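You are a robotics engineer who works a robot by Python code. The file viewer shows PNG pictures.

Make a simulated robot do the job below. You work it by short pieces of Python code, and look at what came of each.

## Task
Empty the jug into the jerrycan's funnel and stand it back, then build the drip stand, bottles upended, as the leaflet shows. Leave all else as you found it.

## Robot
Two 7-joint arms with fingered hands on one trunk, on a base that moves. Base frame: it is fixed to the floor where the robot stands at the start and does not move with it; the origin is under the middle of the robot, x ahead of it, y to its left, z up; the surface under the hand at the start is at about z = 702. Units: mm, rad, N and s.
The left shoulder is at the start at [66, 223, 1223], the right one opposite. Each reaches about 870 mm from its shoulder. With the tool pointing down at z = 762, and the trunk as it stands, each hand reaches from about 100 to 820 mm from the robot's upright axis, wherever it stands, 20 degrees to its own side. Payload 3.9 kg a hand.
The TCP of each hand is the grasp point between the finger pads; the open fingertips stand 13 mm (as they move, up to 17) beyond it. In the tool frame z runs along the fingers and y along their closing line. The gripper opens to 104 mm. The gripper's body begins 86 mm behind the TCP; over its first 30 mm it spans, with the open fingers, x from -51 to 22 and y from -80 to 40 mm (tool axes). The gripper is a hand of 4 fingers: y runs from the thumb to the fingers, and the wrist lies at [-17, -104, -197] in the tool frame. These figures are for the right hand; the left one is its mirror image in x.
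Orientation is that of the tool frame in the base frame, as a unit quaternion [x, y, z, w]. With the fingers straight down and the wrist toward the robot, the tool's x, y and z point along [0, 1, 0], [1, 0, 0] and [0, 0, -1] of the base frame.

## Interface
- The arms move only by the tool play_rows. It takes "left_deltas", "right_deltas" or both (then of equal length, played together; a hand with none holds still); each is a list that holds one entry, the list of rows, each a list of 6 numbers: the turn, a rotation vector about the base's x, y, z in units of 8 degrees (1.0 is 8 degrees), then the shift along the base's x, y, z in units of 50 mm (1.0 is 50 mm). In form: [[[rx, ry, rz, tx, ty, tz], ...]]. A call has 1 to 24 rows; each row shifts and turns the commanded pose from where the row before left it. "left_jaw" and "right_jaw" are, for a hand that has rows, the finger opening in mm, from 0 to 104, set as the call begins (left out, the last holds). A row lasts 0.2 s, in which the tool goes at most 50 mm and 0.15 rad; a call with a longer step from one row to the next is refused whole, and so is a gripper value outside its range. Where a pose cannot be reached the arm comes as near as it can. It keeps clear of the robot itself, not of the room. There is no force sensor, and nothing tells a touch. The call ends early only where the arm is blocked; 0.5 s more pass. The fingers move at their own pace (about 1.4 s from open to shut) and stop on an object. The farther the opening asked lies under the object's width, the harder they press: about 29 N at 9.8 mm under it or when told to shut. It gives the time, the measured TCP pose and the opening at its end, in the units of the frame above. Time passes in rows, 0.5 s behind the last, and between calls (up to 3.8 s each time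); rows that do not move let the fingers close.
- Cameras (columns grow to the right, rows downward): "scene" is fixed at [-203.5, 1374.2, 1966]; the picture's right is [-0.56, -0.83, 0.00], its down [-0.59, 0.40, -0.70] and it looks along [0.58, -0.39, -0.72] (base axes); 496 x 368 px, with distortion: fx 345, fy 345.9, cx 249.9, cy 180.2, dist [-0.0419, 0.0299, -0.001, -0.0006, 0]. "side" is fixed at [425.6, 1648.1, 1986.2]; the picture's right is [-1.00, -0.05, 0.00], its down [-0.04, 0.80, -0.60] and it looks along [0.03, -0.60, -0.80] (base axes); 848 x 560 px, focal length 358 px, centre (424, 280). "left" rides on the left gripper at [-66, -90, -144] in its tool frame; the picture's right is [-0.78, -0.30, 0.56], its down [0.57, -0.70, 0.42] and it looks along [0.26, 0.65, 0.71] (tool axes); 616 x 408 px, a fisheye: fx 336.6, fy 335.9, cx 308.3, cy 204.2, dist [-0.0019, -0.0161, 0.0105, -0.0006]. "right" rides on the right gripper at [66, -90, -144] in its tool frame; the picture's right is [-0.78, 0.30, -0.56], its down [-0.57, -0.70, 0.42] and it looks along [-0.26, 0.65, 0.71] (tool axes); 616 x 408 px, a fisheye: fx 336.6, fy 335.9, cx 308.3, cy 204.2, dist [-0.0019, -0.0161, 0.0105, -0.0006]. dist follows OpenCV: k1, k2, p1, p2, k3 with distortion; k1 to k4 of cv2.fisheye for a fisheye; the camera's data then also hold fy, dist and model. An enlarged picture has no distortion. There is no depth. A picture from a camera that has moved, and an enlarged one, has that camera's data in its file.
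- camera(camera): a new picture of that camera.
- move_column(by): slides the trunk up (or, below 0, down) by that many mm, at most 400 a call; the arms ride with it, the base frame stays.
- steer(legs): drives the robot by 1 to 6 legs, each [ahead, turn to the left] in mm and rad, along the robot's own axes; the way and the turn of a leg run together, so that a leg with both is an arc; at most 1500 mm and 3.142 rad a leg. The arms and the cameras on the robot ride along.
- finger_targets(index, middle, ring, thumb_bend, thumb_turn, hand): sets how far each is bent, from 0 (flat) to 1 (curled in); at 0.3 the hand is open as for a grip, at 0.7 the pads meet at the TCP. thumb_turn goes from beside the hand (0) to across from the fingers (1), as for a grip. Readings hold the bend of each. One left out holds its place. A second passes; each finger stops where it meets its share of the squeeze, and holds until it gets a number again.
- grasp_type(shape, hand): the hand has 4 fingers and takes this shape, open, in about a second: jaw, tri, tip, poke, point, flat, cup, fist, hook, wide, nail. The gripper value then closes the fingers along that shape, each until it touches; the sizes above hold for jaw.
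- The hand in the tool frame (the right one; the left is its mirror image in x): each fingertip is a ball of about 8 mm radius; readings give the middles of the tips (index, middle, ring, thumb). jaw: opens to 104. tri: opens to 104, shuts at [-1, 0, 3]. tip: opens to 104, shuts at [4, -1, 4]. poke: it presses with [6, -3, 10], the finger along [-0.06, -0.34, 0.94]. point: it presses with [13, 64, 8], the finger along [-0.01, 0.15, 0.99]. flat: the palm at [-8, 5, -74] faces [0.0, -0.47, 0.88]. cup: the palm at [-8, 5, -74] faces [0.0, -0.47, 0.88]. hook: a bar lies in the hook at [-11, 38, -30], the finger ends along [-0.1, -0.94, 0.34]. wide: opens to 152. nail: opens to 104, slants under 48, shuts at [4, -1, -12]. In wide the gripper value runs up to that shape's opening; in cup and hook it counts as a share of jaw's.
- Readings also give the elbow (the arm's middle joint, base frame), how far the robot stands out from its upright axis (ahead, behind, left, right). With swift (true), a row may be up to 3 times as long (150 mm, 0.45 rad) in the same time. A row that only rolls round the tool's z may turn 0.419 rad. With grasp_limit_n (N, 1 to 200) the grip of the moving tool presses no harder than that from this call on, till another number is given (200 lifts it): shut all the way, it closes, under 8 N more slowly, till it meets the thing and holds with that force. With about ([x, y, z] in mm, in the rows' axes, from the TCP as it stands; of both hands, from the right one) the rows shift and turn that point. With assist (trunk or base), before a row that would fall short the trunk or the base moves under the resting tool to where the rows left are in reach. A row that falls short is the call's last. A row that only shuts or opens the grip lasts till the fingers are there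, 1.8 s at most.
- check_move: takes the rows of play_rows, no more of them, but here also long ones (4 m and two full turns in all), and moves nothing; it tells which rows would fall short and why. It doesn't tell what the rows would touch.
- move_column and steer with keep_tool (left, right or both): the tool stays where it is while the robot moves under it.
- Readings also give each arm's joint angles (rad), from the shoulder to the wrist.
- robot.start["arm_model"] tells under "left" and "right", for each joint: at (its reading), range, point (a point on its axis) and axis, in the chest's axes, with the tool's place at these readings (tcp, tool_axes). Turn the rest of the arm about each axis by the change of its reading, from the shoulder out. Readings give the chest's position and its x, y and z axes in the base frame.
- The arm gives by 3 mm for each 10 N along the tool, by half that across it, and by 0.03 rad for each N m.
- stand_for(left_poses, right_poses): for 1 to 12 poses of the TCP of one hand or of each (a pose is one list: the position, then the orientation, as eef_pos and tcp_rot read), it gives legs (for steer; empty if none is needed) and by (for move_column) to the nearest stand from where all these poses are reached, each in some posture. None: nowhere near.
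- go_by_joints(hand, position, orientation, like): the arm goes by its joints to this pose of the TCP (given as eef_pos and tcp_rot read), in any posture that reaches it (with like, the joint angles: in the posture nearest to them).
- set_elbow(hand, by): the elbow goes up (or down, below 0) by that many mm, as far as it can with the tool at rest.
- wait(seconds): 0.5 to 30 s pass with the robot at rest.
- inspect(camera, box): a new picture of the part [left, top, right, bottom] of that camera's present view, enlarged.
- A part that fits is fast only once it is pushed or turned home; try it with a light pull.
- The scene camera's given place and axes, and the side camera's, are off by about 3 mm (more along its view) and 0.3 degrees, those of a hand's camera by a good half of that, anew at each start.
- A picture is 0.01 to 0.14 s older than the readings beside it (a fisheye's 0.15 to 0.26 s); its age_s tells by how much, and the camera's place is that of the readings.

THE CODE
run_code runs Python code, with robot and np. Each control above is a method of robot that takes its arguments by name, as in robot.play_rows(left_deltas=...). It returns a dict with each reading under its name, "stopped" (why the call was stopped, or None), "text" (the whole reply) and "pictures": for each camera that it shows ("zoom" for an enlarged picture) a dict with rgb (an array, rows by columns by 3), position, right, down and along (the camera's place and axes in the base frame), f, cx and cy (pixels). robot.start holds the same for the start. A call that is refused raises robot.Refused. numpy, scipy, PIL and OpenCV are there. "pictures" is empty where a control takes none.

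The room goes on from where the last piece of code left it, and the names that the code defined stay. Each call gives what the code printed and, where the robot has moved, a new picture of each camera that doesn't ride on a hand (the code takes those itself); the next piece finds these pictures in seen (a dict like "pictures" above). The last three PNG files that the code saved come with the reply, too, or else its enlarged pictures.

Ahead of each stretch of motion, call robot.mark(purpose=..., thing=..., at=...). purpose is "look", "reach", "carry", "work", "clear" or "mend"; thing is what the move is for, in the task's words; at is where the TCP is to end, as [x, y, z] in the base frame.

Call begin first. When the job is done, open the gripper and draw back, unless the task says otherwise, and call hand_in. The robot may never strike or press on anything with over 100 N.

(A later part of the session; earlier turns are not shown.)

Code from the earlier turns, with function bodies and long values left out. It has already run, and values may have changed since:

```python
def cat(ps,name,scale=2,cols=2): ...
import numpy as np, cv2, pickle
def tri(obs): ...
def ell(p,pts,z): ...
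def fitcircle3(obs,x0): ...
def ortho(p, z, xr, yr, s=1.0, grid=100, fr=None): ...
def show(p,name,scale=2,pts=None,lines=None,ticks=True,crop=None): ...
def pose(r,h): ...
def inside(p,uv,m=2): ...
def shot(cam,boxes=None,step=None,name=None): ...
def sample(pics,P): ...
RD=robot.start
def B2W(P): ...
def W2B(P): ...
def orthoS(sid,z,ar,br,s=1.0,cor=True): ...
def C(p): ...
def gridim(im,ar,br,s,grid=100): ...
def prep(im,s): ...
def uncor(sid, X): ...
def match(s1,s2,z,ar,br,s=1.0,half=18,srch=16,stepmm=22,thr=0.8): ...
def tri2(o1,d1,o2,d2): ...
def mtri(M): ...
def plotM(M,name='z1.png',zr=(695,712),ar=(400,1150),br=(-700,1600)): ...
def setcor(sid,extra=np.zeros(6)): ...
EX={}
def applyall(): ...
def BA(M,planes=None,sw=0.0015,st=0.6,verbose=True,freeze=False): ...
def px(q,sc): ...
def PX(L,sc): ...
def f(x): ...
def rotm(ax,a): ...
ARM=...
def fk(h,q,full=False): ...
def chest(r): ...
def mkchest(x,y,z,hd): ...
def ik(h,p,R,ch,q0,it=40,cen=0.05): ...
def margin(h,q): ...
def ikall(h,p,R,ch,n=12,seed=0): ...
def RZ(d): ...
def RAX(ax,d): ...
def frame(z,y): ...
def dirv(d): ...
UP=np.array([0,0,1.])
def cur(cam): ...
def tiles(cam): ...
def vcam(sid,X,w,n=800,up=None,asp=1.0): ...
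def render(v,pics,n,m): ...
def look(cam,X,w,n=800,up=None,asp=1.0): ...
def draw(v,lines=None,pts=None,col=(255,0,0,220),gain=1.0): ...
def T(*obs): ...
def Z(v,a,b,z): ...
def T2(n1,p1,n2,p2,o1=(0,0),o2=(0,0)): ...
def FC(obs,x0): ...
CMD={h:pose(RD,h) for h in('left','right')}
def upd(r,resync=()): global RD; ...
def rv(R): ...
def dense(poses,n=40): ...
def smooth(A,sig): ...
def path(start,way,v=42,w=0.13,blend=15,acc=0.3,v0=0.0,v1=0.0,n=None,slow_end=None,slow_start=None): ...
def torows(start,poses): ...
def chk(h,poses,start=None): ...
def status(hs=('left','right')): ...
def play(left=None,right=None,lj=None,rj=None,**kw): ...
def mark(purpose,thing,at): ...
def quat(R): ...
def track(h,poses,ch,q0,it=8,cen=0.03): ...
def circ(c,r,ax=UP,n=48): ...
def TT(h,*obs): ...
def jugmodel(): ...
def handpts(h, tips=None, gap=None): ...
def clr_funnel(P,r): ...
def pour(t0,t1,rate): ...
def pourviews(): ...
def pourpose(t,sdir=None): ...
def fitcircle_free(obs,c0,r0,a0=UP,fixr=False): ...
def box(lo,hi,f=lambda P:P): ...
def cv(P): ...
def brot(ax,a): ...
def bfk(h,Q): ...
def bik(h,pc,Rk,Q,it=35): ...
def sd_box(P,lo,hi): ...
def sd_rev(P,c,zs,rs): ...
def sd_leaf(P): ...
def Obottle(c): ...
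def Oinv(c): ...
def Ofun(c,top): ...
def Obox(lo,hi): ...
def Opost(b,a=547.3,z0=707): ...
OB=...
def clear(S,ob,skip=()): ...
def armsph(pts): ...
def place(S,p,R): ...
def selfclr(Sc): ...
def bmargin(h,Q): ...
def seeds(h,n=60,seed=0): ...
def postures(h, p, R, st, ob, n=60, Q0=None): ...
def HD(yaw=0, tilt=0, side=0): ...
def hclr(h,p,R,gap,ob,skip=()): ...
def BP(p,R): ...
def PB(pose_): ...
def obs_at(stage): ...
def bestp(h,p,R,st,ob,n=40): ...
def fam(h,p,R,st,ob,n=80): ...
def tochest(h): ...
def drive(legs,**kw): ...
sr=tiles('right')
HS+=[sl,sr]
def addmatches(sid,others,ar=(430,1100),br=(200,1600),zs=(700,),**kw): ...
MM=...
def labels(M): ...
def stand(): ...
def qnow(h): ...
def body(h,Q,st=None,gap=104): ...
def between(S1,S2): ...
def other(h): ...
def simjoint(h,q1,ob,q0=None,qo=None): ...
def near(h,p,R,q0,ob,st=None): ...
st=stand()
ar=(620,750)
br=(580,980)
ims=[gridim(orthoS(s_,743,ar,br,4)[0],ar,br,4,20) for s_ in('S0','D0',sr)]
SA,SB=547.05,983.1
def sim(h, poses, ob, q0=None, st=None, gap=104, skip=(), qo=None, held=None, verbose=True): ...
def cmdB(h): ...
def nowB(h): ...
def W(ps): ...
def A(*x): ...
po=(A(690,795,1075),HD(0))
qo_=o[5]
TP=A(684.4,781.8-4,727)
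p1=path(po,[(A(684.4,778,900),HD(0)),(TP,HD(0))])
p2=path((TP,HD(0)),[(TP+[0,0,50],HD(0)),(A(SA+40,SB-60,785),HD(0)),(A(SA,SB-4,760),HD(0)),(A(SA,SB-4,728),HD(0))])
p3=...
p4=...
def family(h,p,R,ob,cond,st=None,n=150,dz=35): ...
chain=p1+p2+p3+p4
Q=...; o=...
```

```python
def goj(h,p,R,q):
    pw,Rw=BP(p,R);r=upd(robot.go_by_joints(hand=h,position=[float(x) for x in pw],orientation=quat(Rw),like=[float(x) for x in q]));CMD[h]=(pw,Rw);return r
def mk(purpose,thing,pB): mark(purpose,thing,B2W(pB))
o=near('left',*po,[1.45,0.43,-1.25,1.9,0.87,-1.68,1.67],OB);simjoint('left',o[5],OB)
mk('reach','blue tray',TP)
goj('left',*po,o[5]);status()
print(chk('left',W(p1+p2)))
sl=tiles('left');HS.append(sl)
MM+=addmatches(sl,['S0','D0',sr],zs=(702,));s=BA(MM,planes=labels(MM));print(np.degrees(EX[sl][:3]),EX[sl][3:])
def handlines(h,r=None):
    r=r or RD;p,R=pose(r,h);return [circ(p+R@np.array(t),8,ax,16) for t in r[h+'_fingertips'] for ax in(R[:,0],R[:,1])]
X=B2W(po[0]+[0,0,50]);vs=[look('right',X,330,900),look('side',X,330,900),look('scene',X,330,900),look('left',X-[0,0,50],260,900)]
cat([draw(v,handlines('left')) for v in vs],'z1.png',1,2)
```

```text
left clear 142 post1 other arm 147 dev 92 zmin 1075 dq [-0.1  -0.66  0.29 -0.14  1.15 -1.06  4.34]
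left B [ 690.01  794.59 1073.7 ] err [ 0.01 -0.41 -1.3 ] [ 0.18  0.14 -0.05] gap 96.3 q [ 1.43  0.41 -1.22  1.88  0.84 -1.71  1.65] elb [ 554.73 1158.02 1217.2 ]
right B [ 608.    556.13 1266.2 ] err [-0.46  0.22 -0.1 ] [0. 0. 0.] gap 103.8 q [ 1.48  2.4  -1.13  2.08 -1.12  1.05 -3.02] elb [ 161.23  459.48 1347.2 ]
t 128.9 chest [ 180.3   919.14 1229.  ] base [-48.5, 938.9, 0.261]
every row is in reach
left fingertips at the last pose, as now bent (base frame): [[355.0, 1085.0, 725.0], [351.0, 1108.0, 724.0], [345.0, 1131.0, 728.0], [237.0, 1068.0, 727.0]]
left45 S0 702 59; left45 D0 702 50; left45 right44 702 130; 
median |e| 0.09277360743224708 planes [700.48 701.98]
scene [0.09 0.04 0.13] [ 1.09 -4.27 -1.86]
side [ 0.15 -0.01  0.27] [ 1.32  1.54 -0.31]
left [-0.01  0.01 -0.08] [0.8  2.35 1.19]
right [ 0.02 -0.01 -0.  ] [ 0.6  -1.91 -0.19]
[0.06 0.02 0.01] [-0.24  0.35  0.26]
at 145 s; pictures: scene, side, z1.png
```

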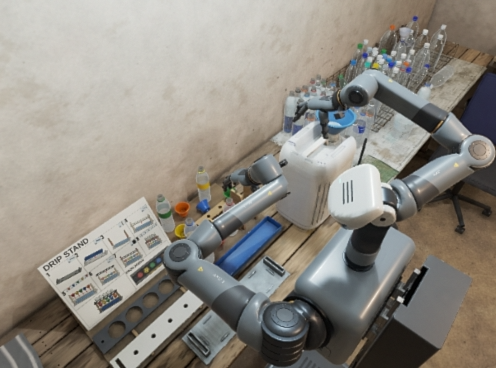

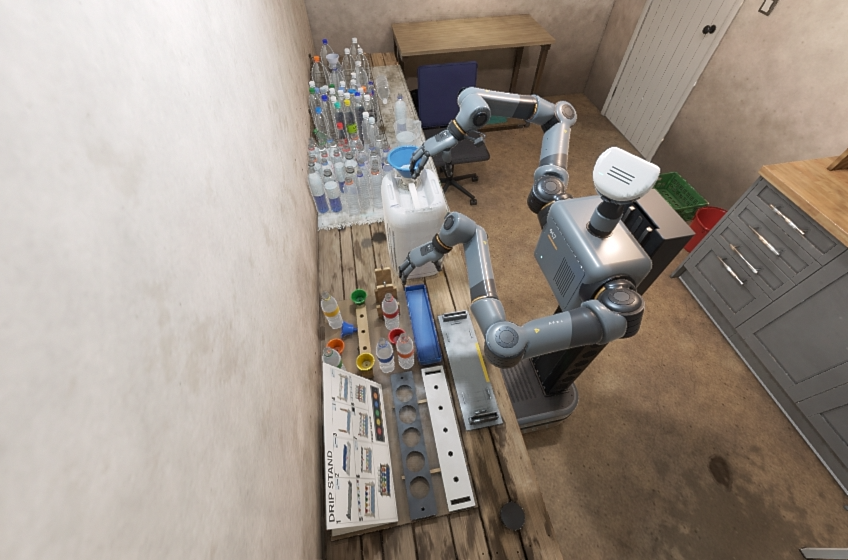

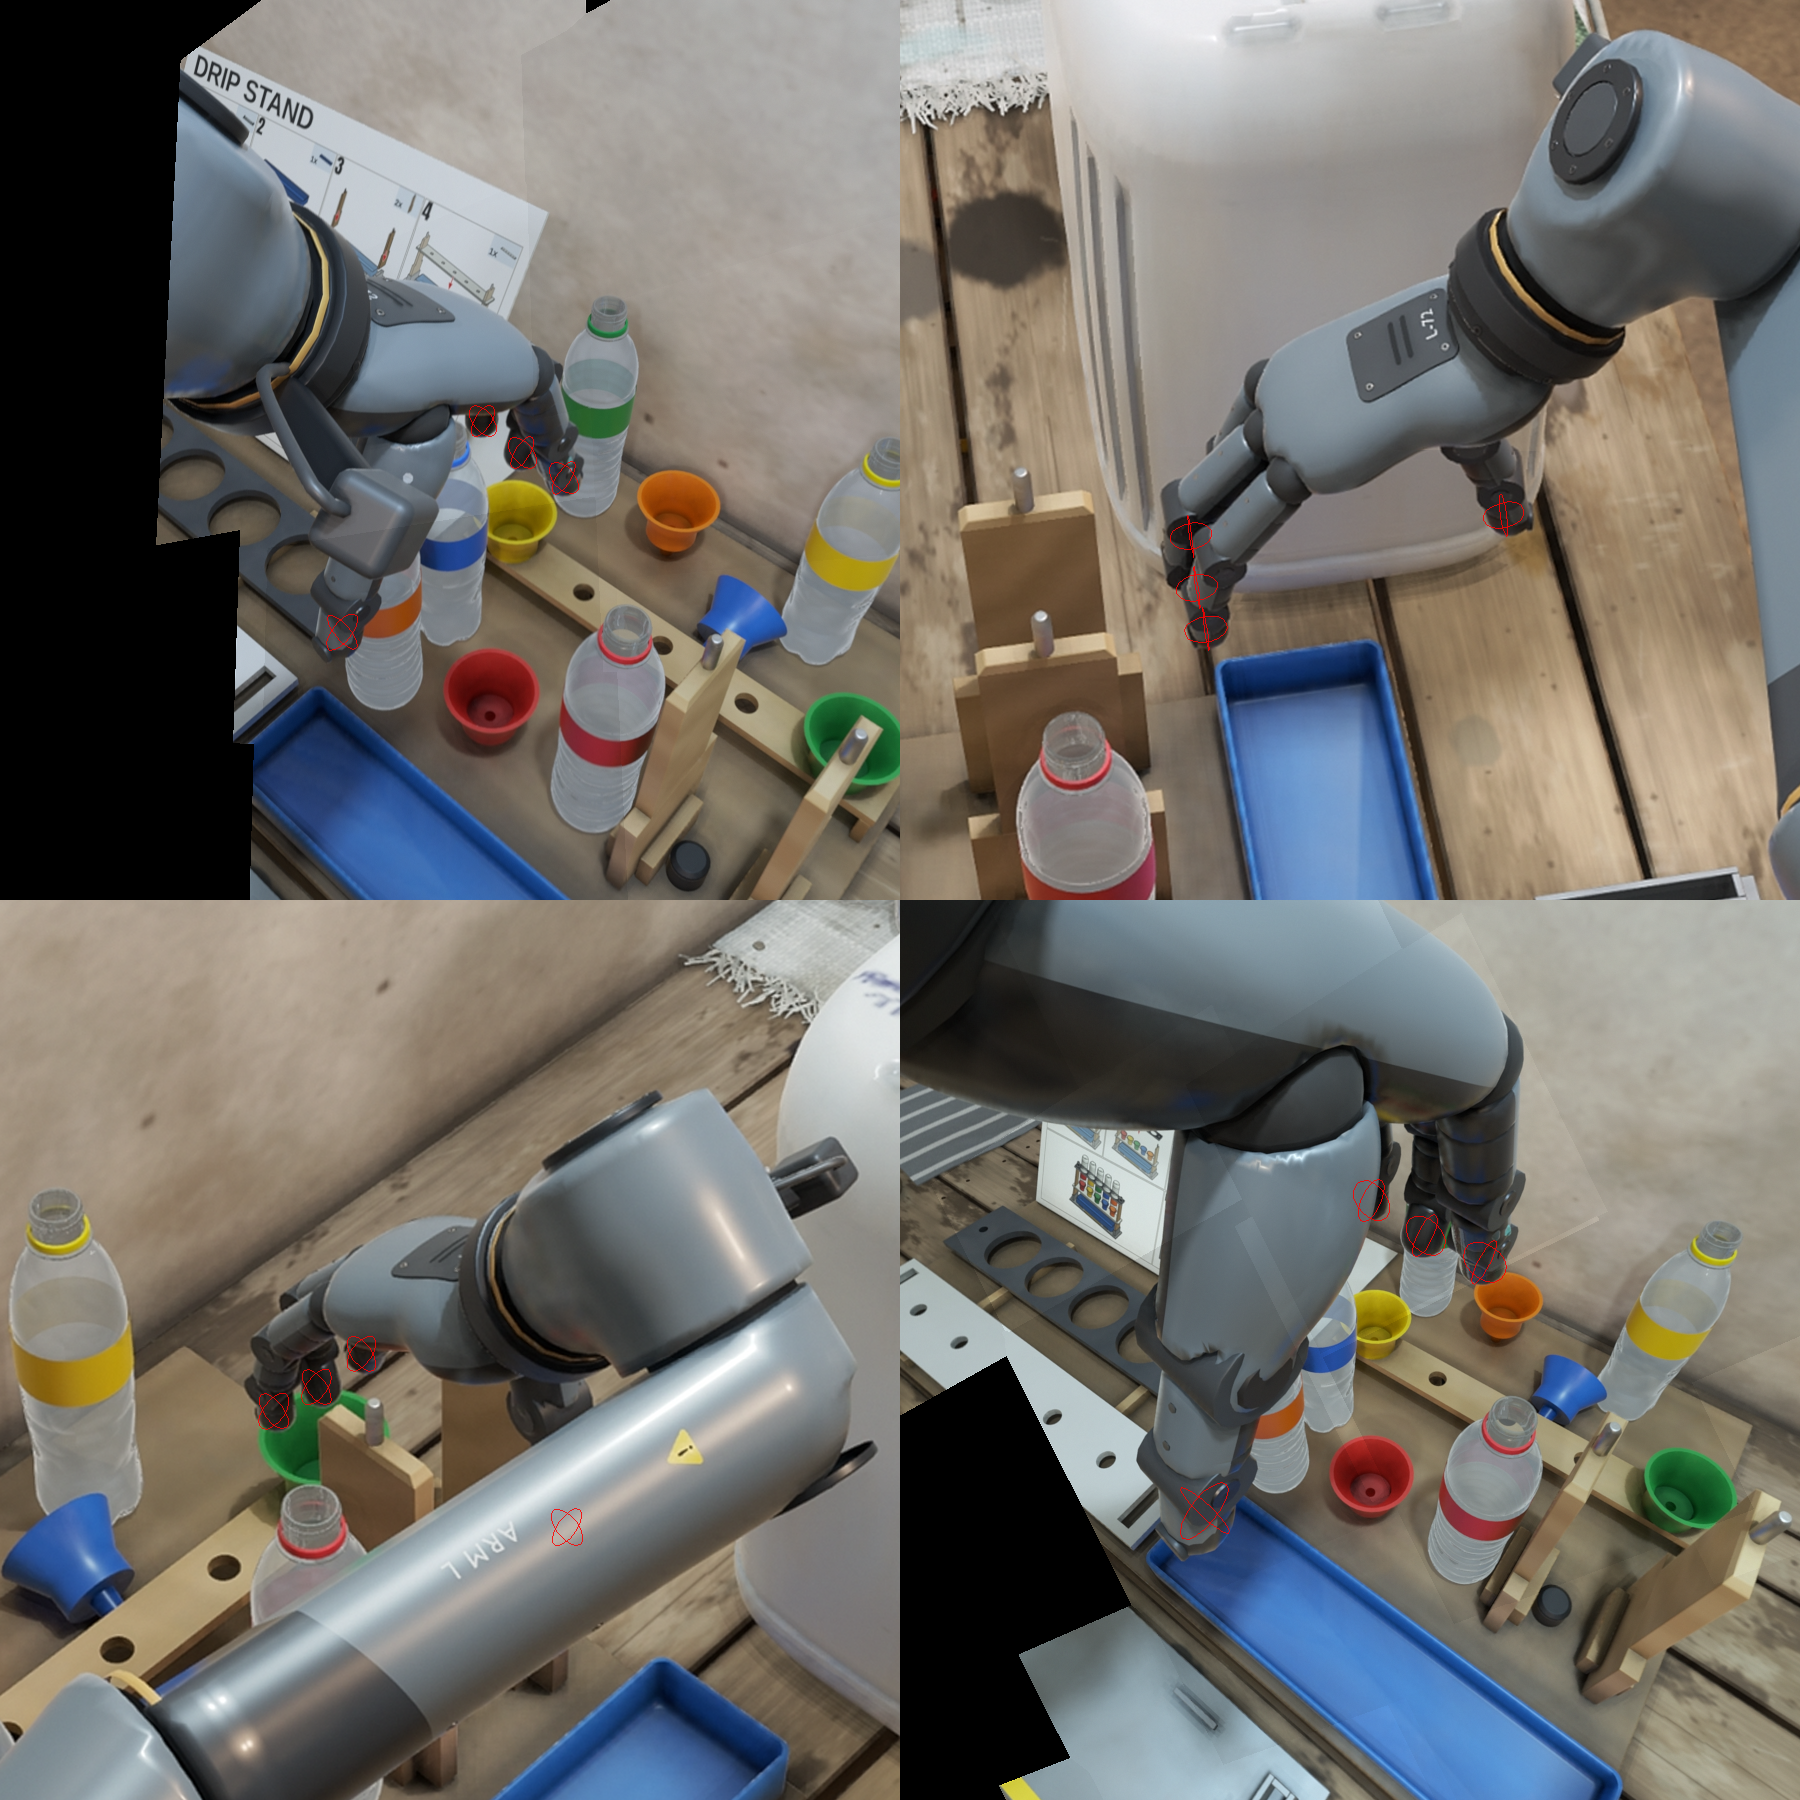

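```python
def go(h,way,jaw=None,ob=None,skip=(),gap=None,held=None,check=True,dry=False,kw={},**pk):
    ps=path(cmdB(h),[(np.array(p,float),R) for p,R in way],**pk)
    if ob is not None: sim(h,ps,ob,gap=gap if gap is not None else (jaw if jaw else RD[h+'_finger_gap']),skip=skip,held=held)
    if check or dry:
        t=chk(h,W(ps))
        if 'fall short' in t or dry: print(len(ps),t);return None
    return play(**{h:W(ps),h[0]+'j':jaw},**kw)
def grip(h,jaw,n=None,rows=1):
    kw={} if n is None else dict(grasp_limit_n=n)
    r=play(**{h:[CMD[h]]*rows,h[0]+'j':jaw},**kw);print(h,'gap',r[h+'_finger_gap'],'tips',r[h+'_fingertips'],'bend',r[h+'_bend']);return r
TP=A(684.4,778,739)
go('left',[(A(684.4,778,900),HD(0)),(TP,HD(0))],jaw=100,ob=OB,skip=('tray',),slow_end=(20,12));status(['left'])
grip('left',0,18)
X=B2W(TP+[0,0,20]);vs=[look('right',X,240,900),look('side',X,240,900),look('left',X,240,900)]
cat(vs,'z1.png',1,2)
```

```text
left n=12 err 0.0 margin 0.31(q6@0) arm 150 sockR@11 hand 13 f_red@11 other 148 self 158 qend [ 1.06  0.1  -1.76  1.28  0.39 -1.17  1.89]
left B [685.45 778.31 738.1 ] err [ 1.05  0.31 -0.9 ] [ 0.25  0.05 -0.14] gap 99.2 q [ 1.06  0.1  -1.76  1.28  0.39 -1.17  1.88] elb [ 504.31 1105.22 1078.2 ]
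t 149.6 chest [ 180.32  919.24 1229.1 ] base [-48.5, 938.9, 0.261]
left gap 81.2 tips [[-12.0, 47.4, 4.6], [12.1, 48.2, 4.2], [33.7, 48.1, 1.3], [-0.7, -48.5, 2.9]] bend [0.38, 0.39, 0.39, 0.39, 0.99]
at 151 s; pictures: scene, side, z1.png
```

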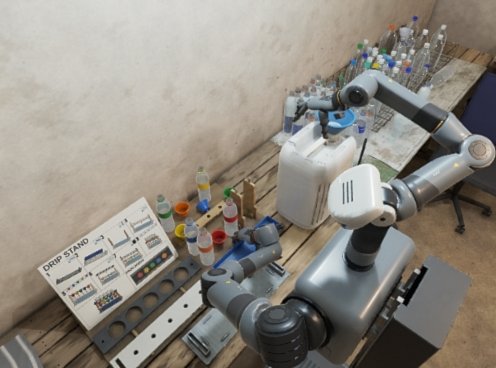

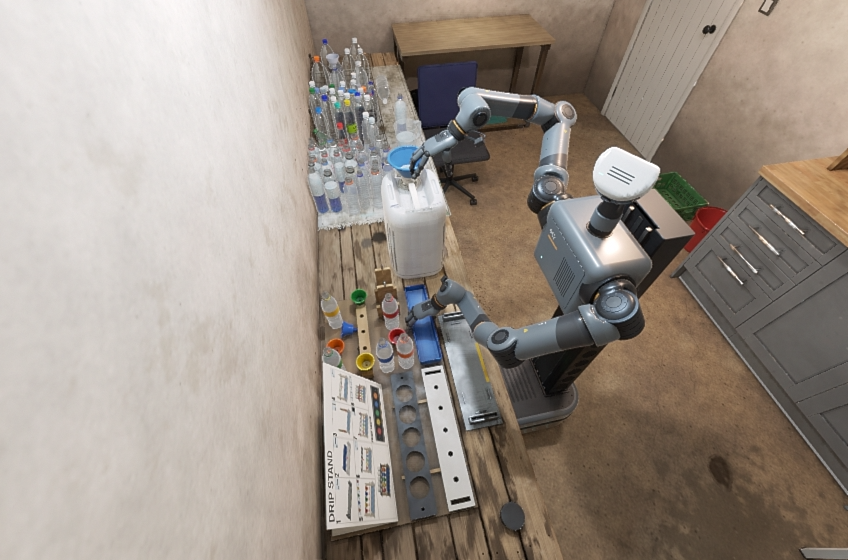

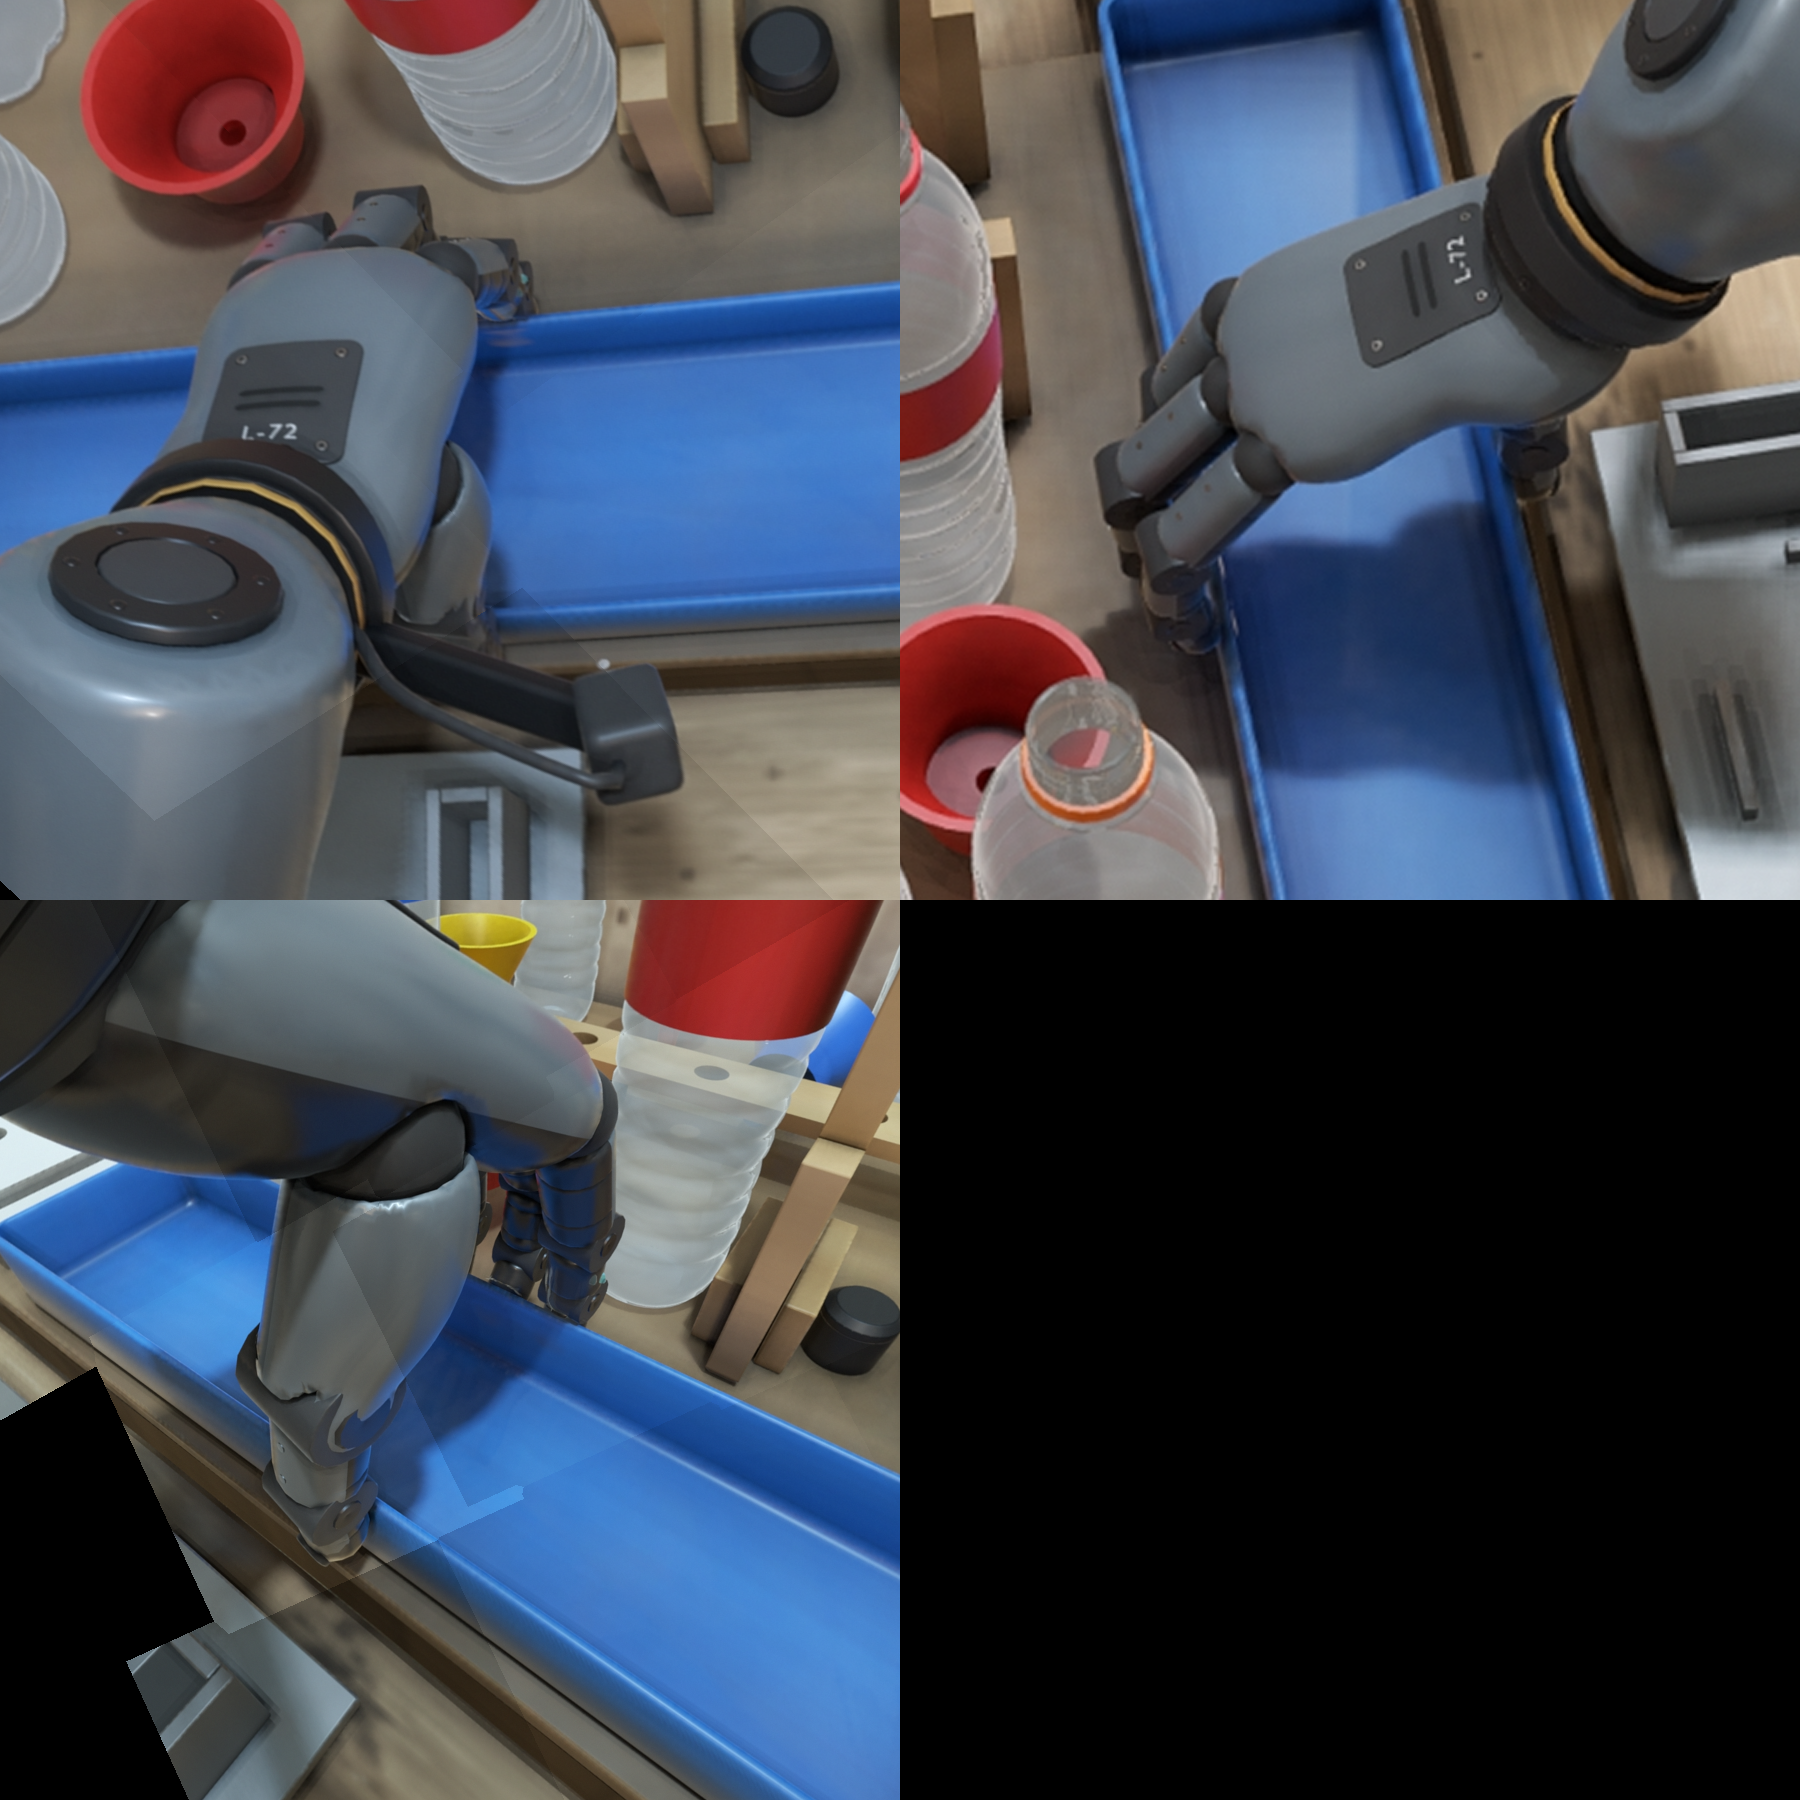

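```python
def rect(c,ha,hb,R=np.eye(3)): return np.array(c)+np.array([[ha,hb,0],[ha,-hb,0],[-ha,-hb,0],[-ha,hb,0],[ha,hb,0]])@R.T
mk('carry','blue tray',[SA,SB-3.8,740])
dT=A(SA,SB,0)-A(684.4,781.8,0)
go('left',[(TP+[0,0,58],HD(0)),(TP+dT*[0.8,0.5,0]+[0,0,66],HD(0)),(TP+dT+[0,0,58],HD(0)),(TP+dT+[0,0,17],HD(0))],slow_start=(10,12),blend=12,slow_end=(10,12));status(['left'])
def trayl(z): return [B2W(rect([SA,SB,z],42.5,175.2))]
zt_=744.5+17
vs=[look('side',B2W([SA,SB+150,740]),160,650,up=B2W([1,0,0])),look('side',B2W([SA,SB-150,740]),160,650,up=B2W([1,0,0])),look('left',B2W([SA,SB-150,740]),160,650,up=B2W([1,0,0])),
    look('scene',B2W([SA,SB+150,740]),160,650,up=B2W([1,0,0])),look('scene',B2W([SA,SB-150,740]),160,650,up=B2W([1,0,0])),look('right',B2W([SA,SB-150,740]),160,650,up=B2W([1,0,0]))]
cat([draw(v,trayl(zt_)) for v in vs],'z1.png',1,3)
```

```text
left B [547.55 979.38 753.  ] err [ 0.5   0.08 -3.  ] [ 0.41  0.03 -0.3 ] gap 81.3 q [ 0.92  0.8  -1.97  2.11 -0.04 -1.33  2.1 ] elb [ 466.4  1303.51 1107.1 ]
t 153.9 chest [ 179.62  919.72 1229.1 ] base [-48.5, 938.9, 0.261]
at 154 s; pictures: scene, side, z1.png
```

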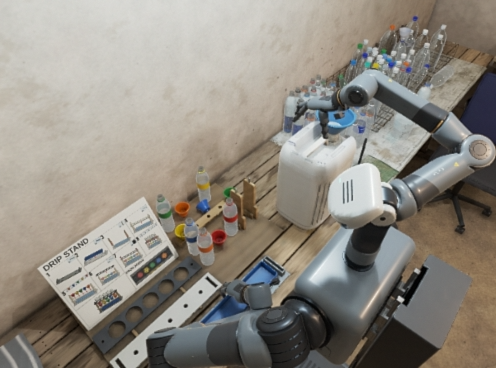

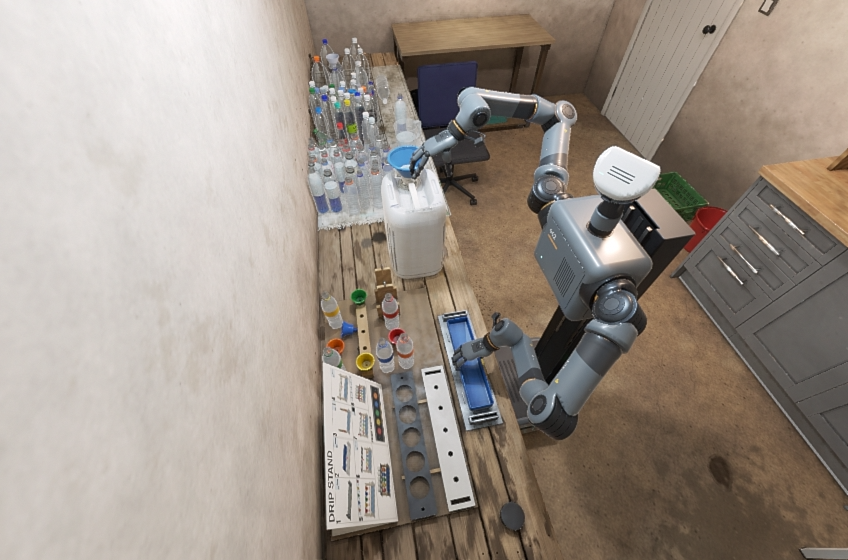

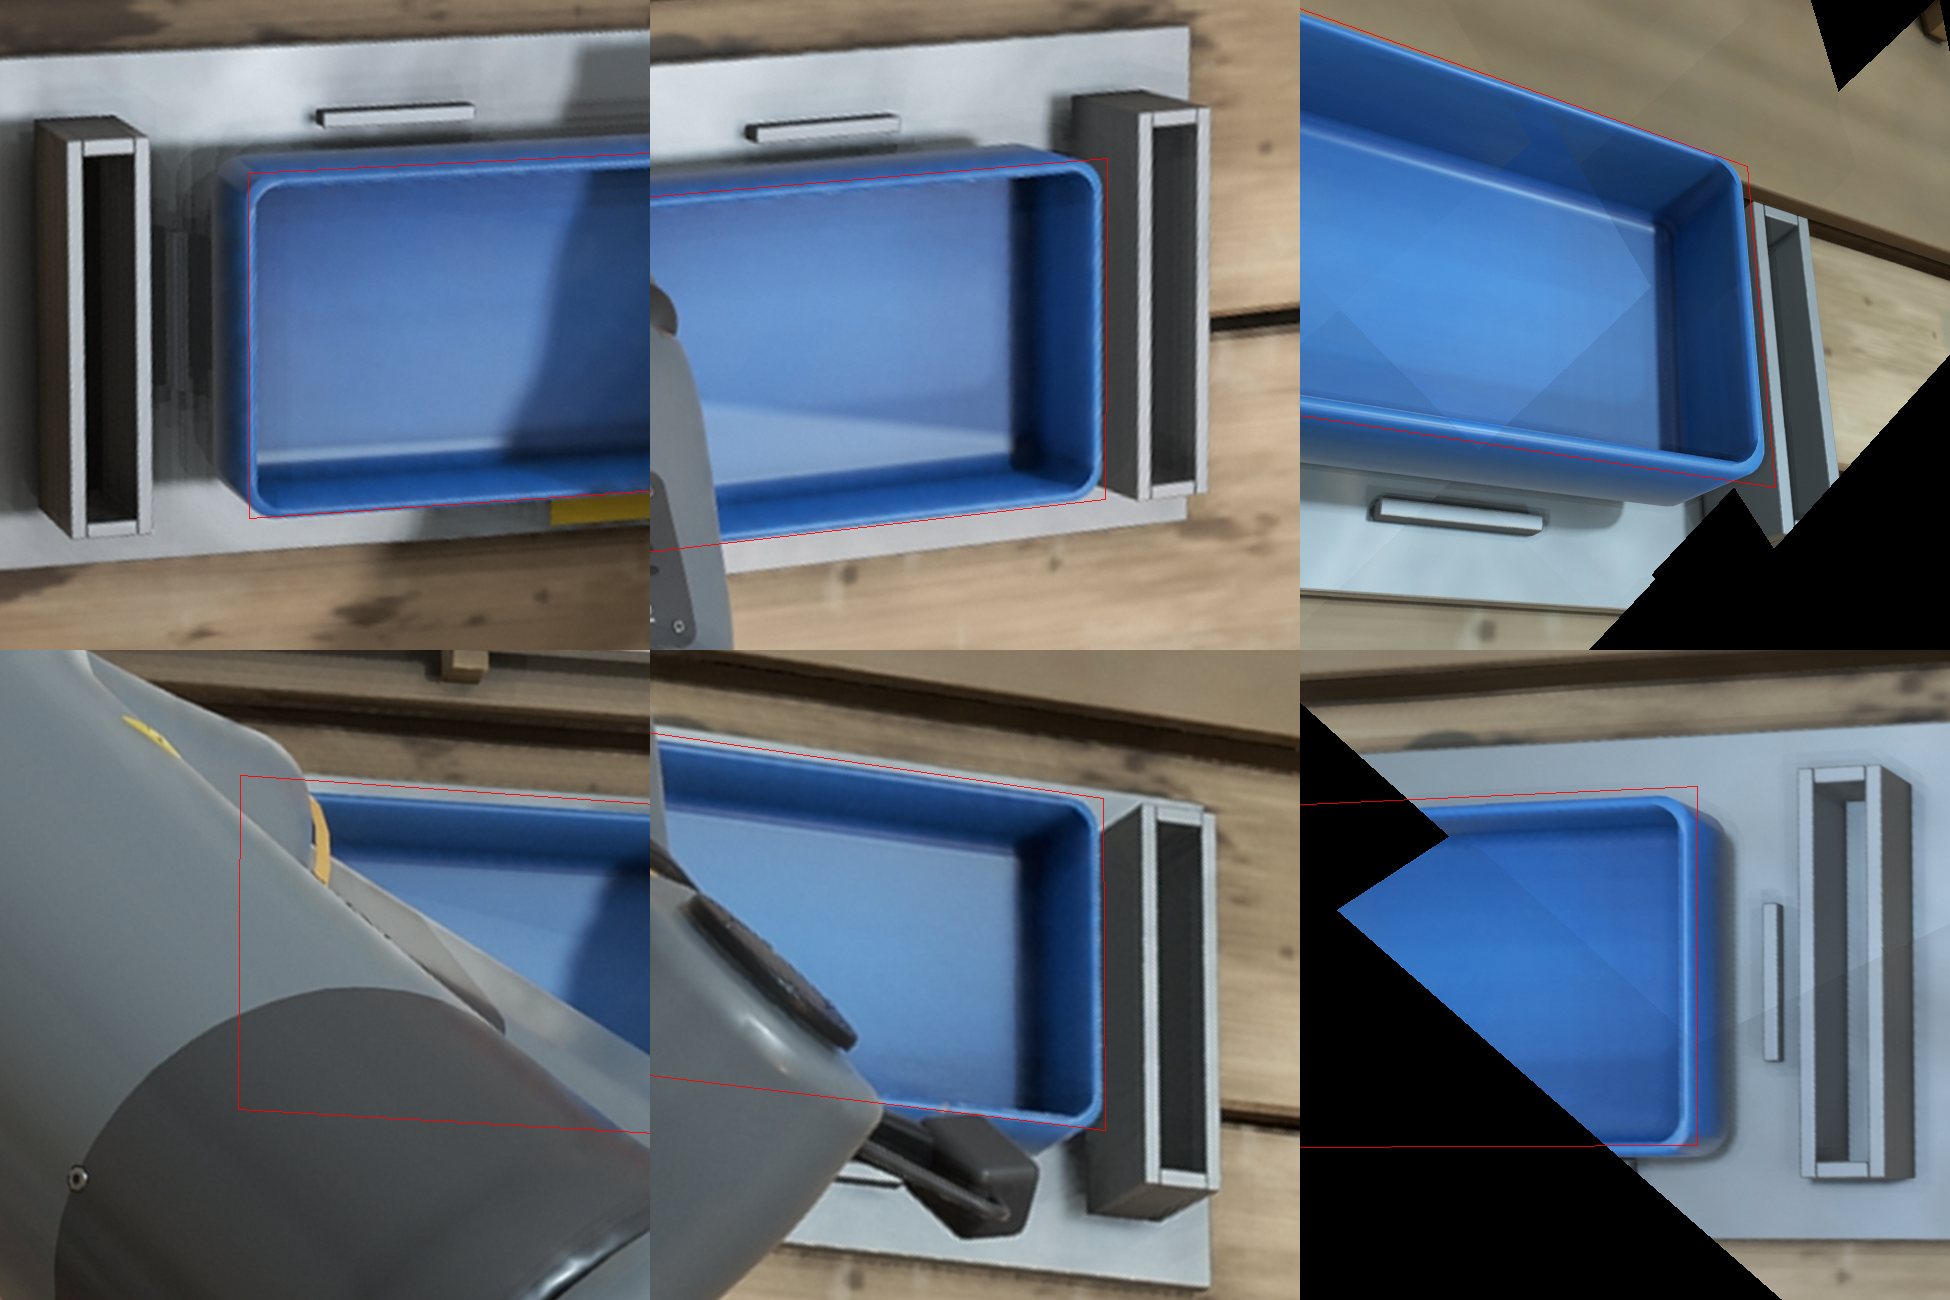

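```python
pc,Rc0=cmdB('left')
go('left',[(pc+[1.0,-0.3,-5],HD(0)),(pc+[1.0,-0.3,-14.5],HD(0))],v=6,blend=2,check=False);status(['left'])
mk('clear','blue tray',pc+[0,0,60]);grip('left',102,200)
vs=[look('side',B2W([SA,SB+150,740]),160,650,up=B2W([1,0,0])),look('side',B2W([SA,SB-150,740]),160,650,up=B2W([1,0,0])),look('left',B2W([SA,SB-150,740]),160,650,up=B2W([1,0,0])),
    look('scene',B2W([SA,SB+150,740]),160,650,up=B2W([1,0,0])),look('scene',B2W([SA,SB-150,740]),160,650,up=B2W([1,0,0])),look('right',B2W([SA,SB-150,740]),160,650,up=B2W([1,0,0]))]
sockl=[B2W(rect([SA,778.05,743],45.5,6.35)),B2W(rect([SA,1188.2,743],45.5,6.35))]
cat([draw(v,trayl(745.5)+sockl) for v in vs],'z1.png',1,3)
```

```text
left B [547.82 978.39 741.3 ] err [-0.23 -0.61 -0.2 ] [ 0.25  0.05 -0.3 ] gap 81.2 q [ 0.9   0.78 -1.97  2.07 -0.05 -1.31  2.1 ] elb [ 464.72 1304.23 1099.7 ]
t 155.4 chest [ 179.72  919.7  1229.  ] base [-48.5, 938.9, 0.261]
left gap 96.1 tips [[-12.1, 57.8, 3.7], [11.3, 59.2, 4.5], [35.1, 59.2, -0.4], [0.1, -58.7, 1.3]] bend [0.31, 0.31, 0.31, 0.34, 0.98]
at 157 s; pictures: scene, side, z1.png
```

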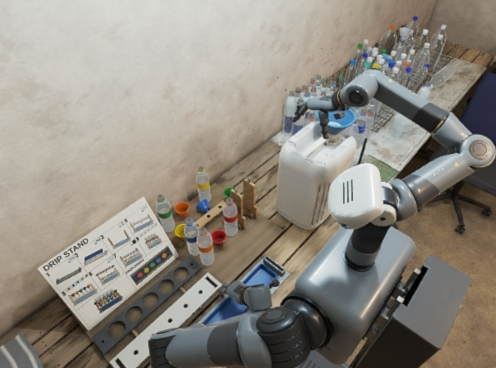

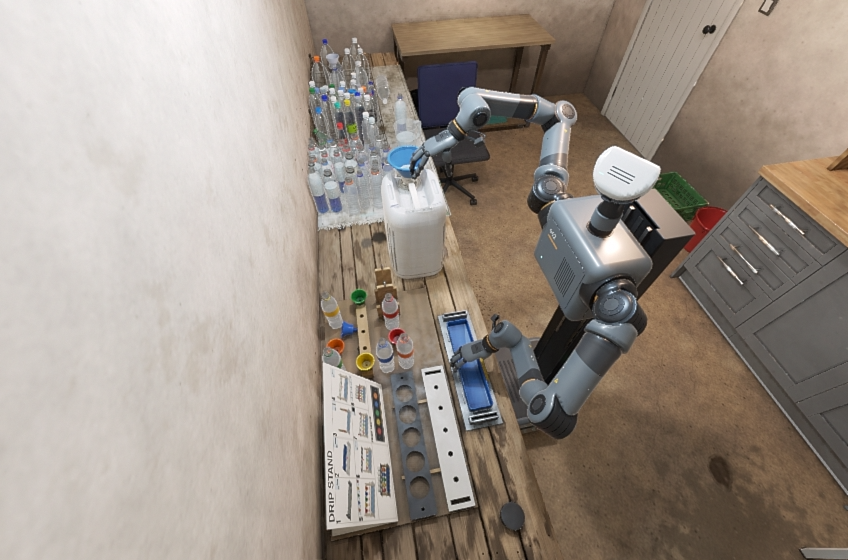

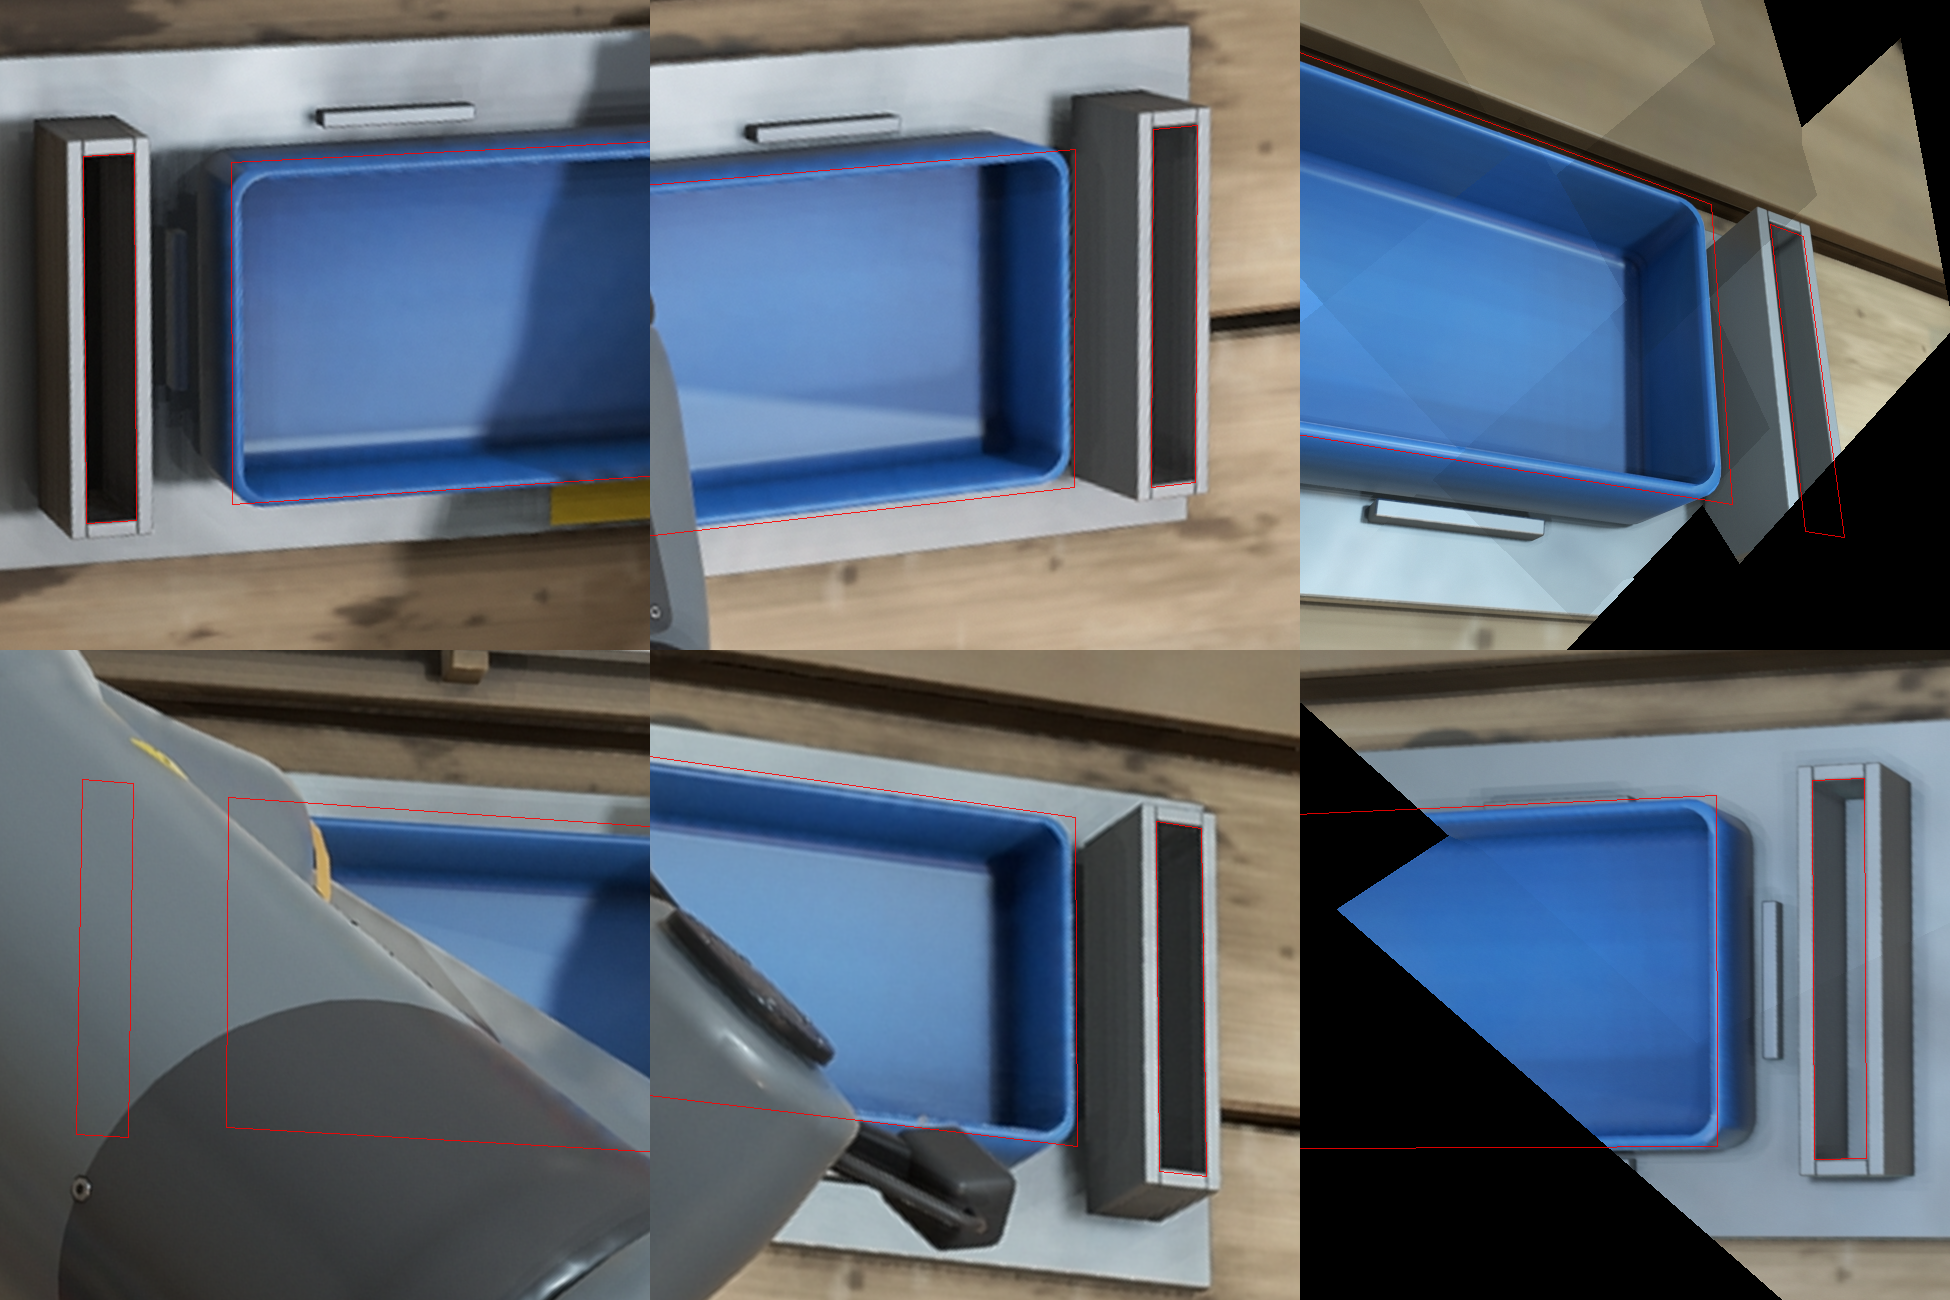

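```python
OB['tray']=Obox([SA-43,SB-175,707],[SA+43,SB+175,744])
print('pins',T2('ps',(1466,154),'pd',(1390,1121),(950,0),(950,950)),T2('ps',(1297,285),'pd',(1393,1316),(950,0),(950,950)))
def postlines(c,R=np.eye(3),w=44.9,t=5.9,hs=88,wu=29.9,hu=211.5):
    # c: middle of the underside
    L=[]
    for s_ in(1,-1):
        L.append(A([wu,s_*t,hu],[wu,s_*t,hs],[w,s_*t,hs],[w,s_*t,0],[-w,s_*t,0],[-w,s_*t,hs],[-wu,s_*t,hs],[-wu,s_*t,hu],[wu,s_*t,hu]))
    for x,z in((w,0),(-w,0),(w,hs),(-w,hs)): L.append(A([x,t,z],[x,-t,z]))
    L.append(A([0,0,216],[0,0,241]))
    return [B2W(l@R.T+c) for l in L]
P1=A(809.1,717.0,706.5);P2=A(809.2,637.3,706.5)
vs=[look('right',B2W([809,678,820]),260,950,up=UP),look('scene',B2W([809,678,820]),260,950,up=UP),look('side',B2W([809,678,820]),260,950,up=UP),look('left45',B2W([809,678,820]),260,950,up=UP)]
cat([draw(v,postlines(P1)+postlines(P2)) for v in vs],'z1.png',1,2)
st=stand()
for tau in(5,12,20,28):
    Rp=HD(-90,tau);g=A(793,717,900);print('tau',tau)
    a1=path(cmdB('left'),[(cmdB('left')[0]+[0,0,70],HD(0)),(A(660,850,980),HD(-55,tau*.7)),(g+[0,0,75],Rp),(g,Rp)]);Q=sim('left',a1,OB,gap=24,skip=('post1','tray'))
    a2=path(a1[-1],[(g+[0,0,55],Rp),(A(670,720,965),Rp),(A(620,1100,965),Rp),(A(SA-16,1188.2,950),Rp),(A(SA-16,1188.2,901),Rp)]);Q=sim('left',a2,OB,Q[-1],gap=12,skip=('post1','tray'))
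```

```text
pins [809.62 637.87 947.45   0.09] [809.49 717.52 947.15   0.16]
tau 5
left n=19 err 0.0 margin 0.20(q4@5) arm 134 b_red@18 hand 5 b_red@18 other 245 self 103 qend [ 1.49  0.   -1.46  0.71  2.   -0.8  -0.84]
left n=20 err 0.0 margin 0.09(q4@16) arm 142 b_red@0 hand 11 b_red@0 other 218 self 211 qend [ 1.49  1.87 -2.    2.38  2.16 -0.62 -1.38]
tau 12
left n=19 err 0.0 margin 0.20(q4@5) arm 135 b_red@18 hand 5 b_red@18 other 237 self 103 qend [ 1.56  0.11 -1.65  0.97  1.96 -0.57 -0.68]
left n=20 err 3.0 margin 0.03(q3@11) arm 143 b_red@0 hand 12 b_red@0 other 217 self 140 qend [ 1.94  1.95 -2.51  2.43  2.03 -0.52 -1.42]
tau 20
left n=19 err 0.1 margin 0.03(q3@15) arm 136 b_red@18 hand 5 b_red@18 other 231 self 102 qend [ 1.95 -0.05 -2.52  1.14  1.2   0.27  0.77]
left n=20 err 122.9 margin 0.03(q3@15) arm 143 b_red@0 hand 12 b_red@0 other 220 self 178 qend [ 1.97  2.07 -2.54  2.48  1.89 -0.45 -1.47]
tau 28
left n=19 err 0.0 margin 0.20(q4@5) arm 137 b_red@18 hand 5 b_red@18 other 229 self 101 qend [ 1.73  0.17 -2.13  1.24  0.84 -0.09  0.6 ]
left n=20 err 35.1 margin 0.03(q3@13) arm 144 b_red@0 hand 12 b_red@0 other 224 self 176 qend [ 1.18  2.03 -2.18  2.38 -0.16  0.23  0.27]
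at 157 s; pictures: z1.png
```

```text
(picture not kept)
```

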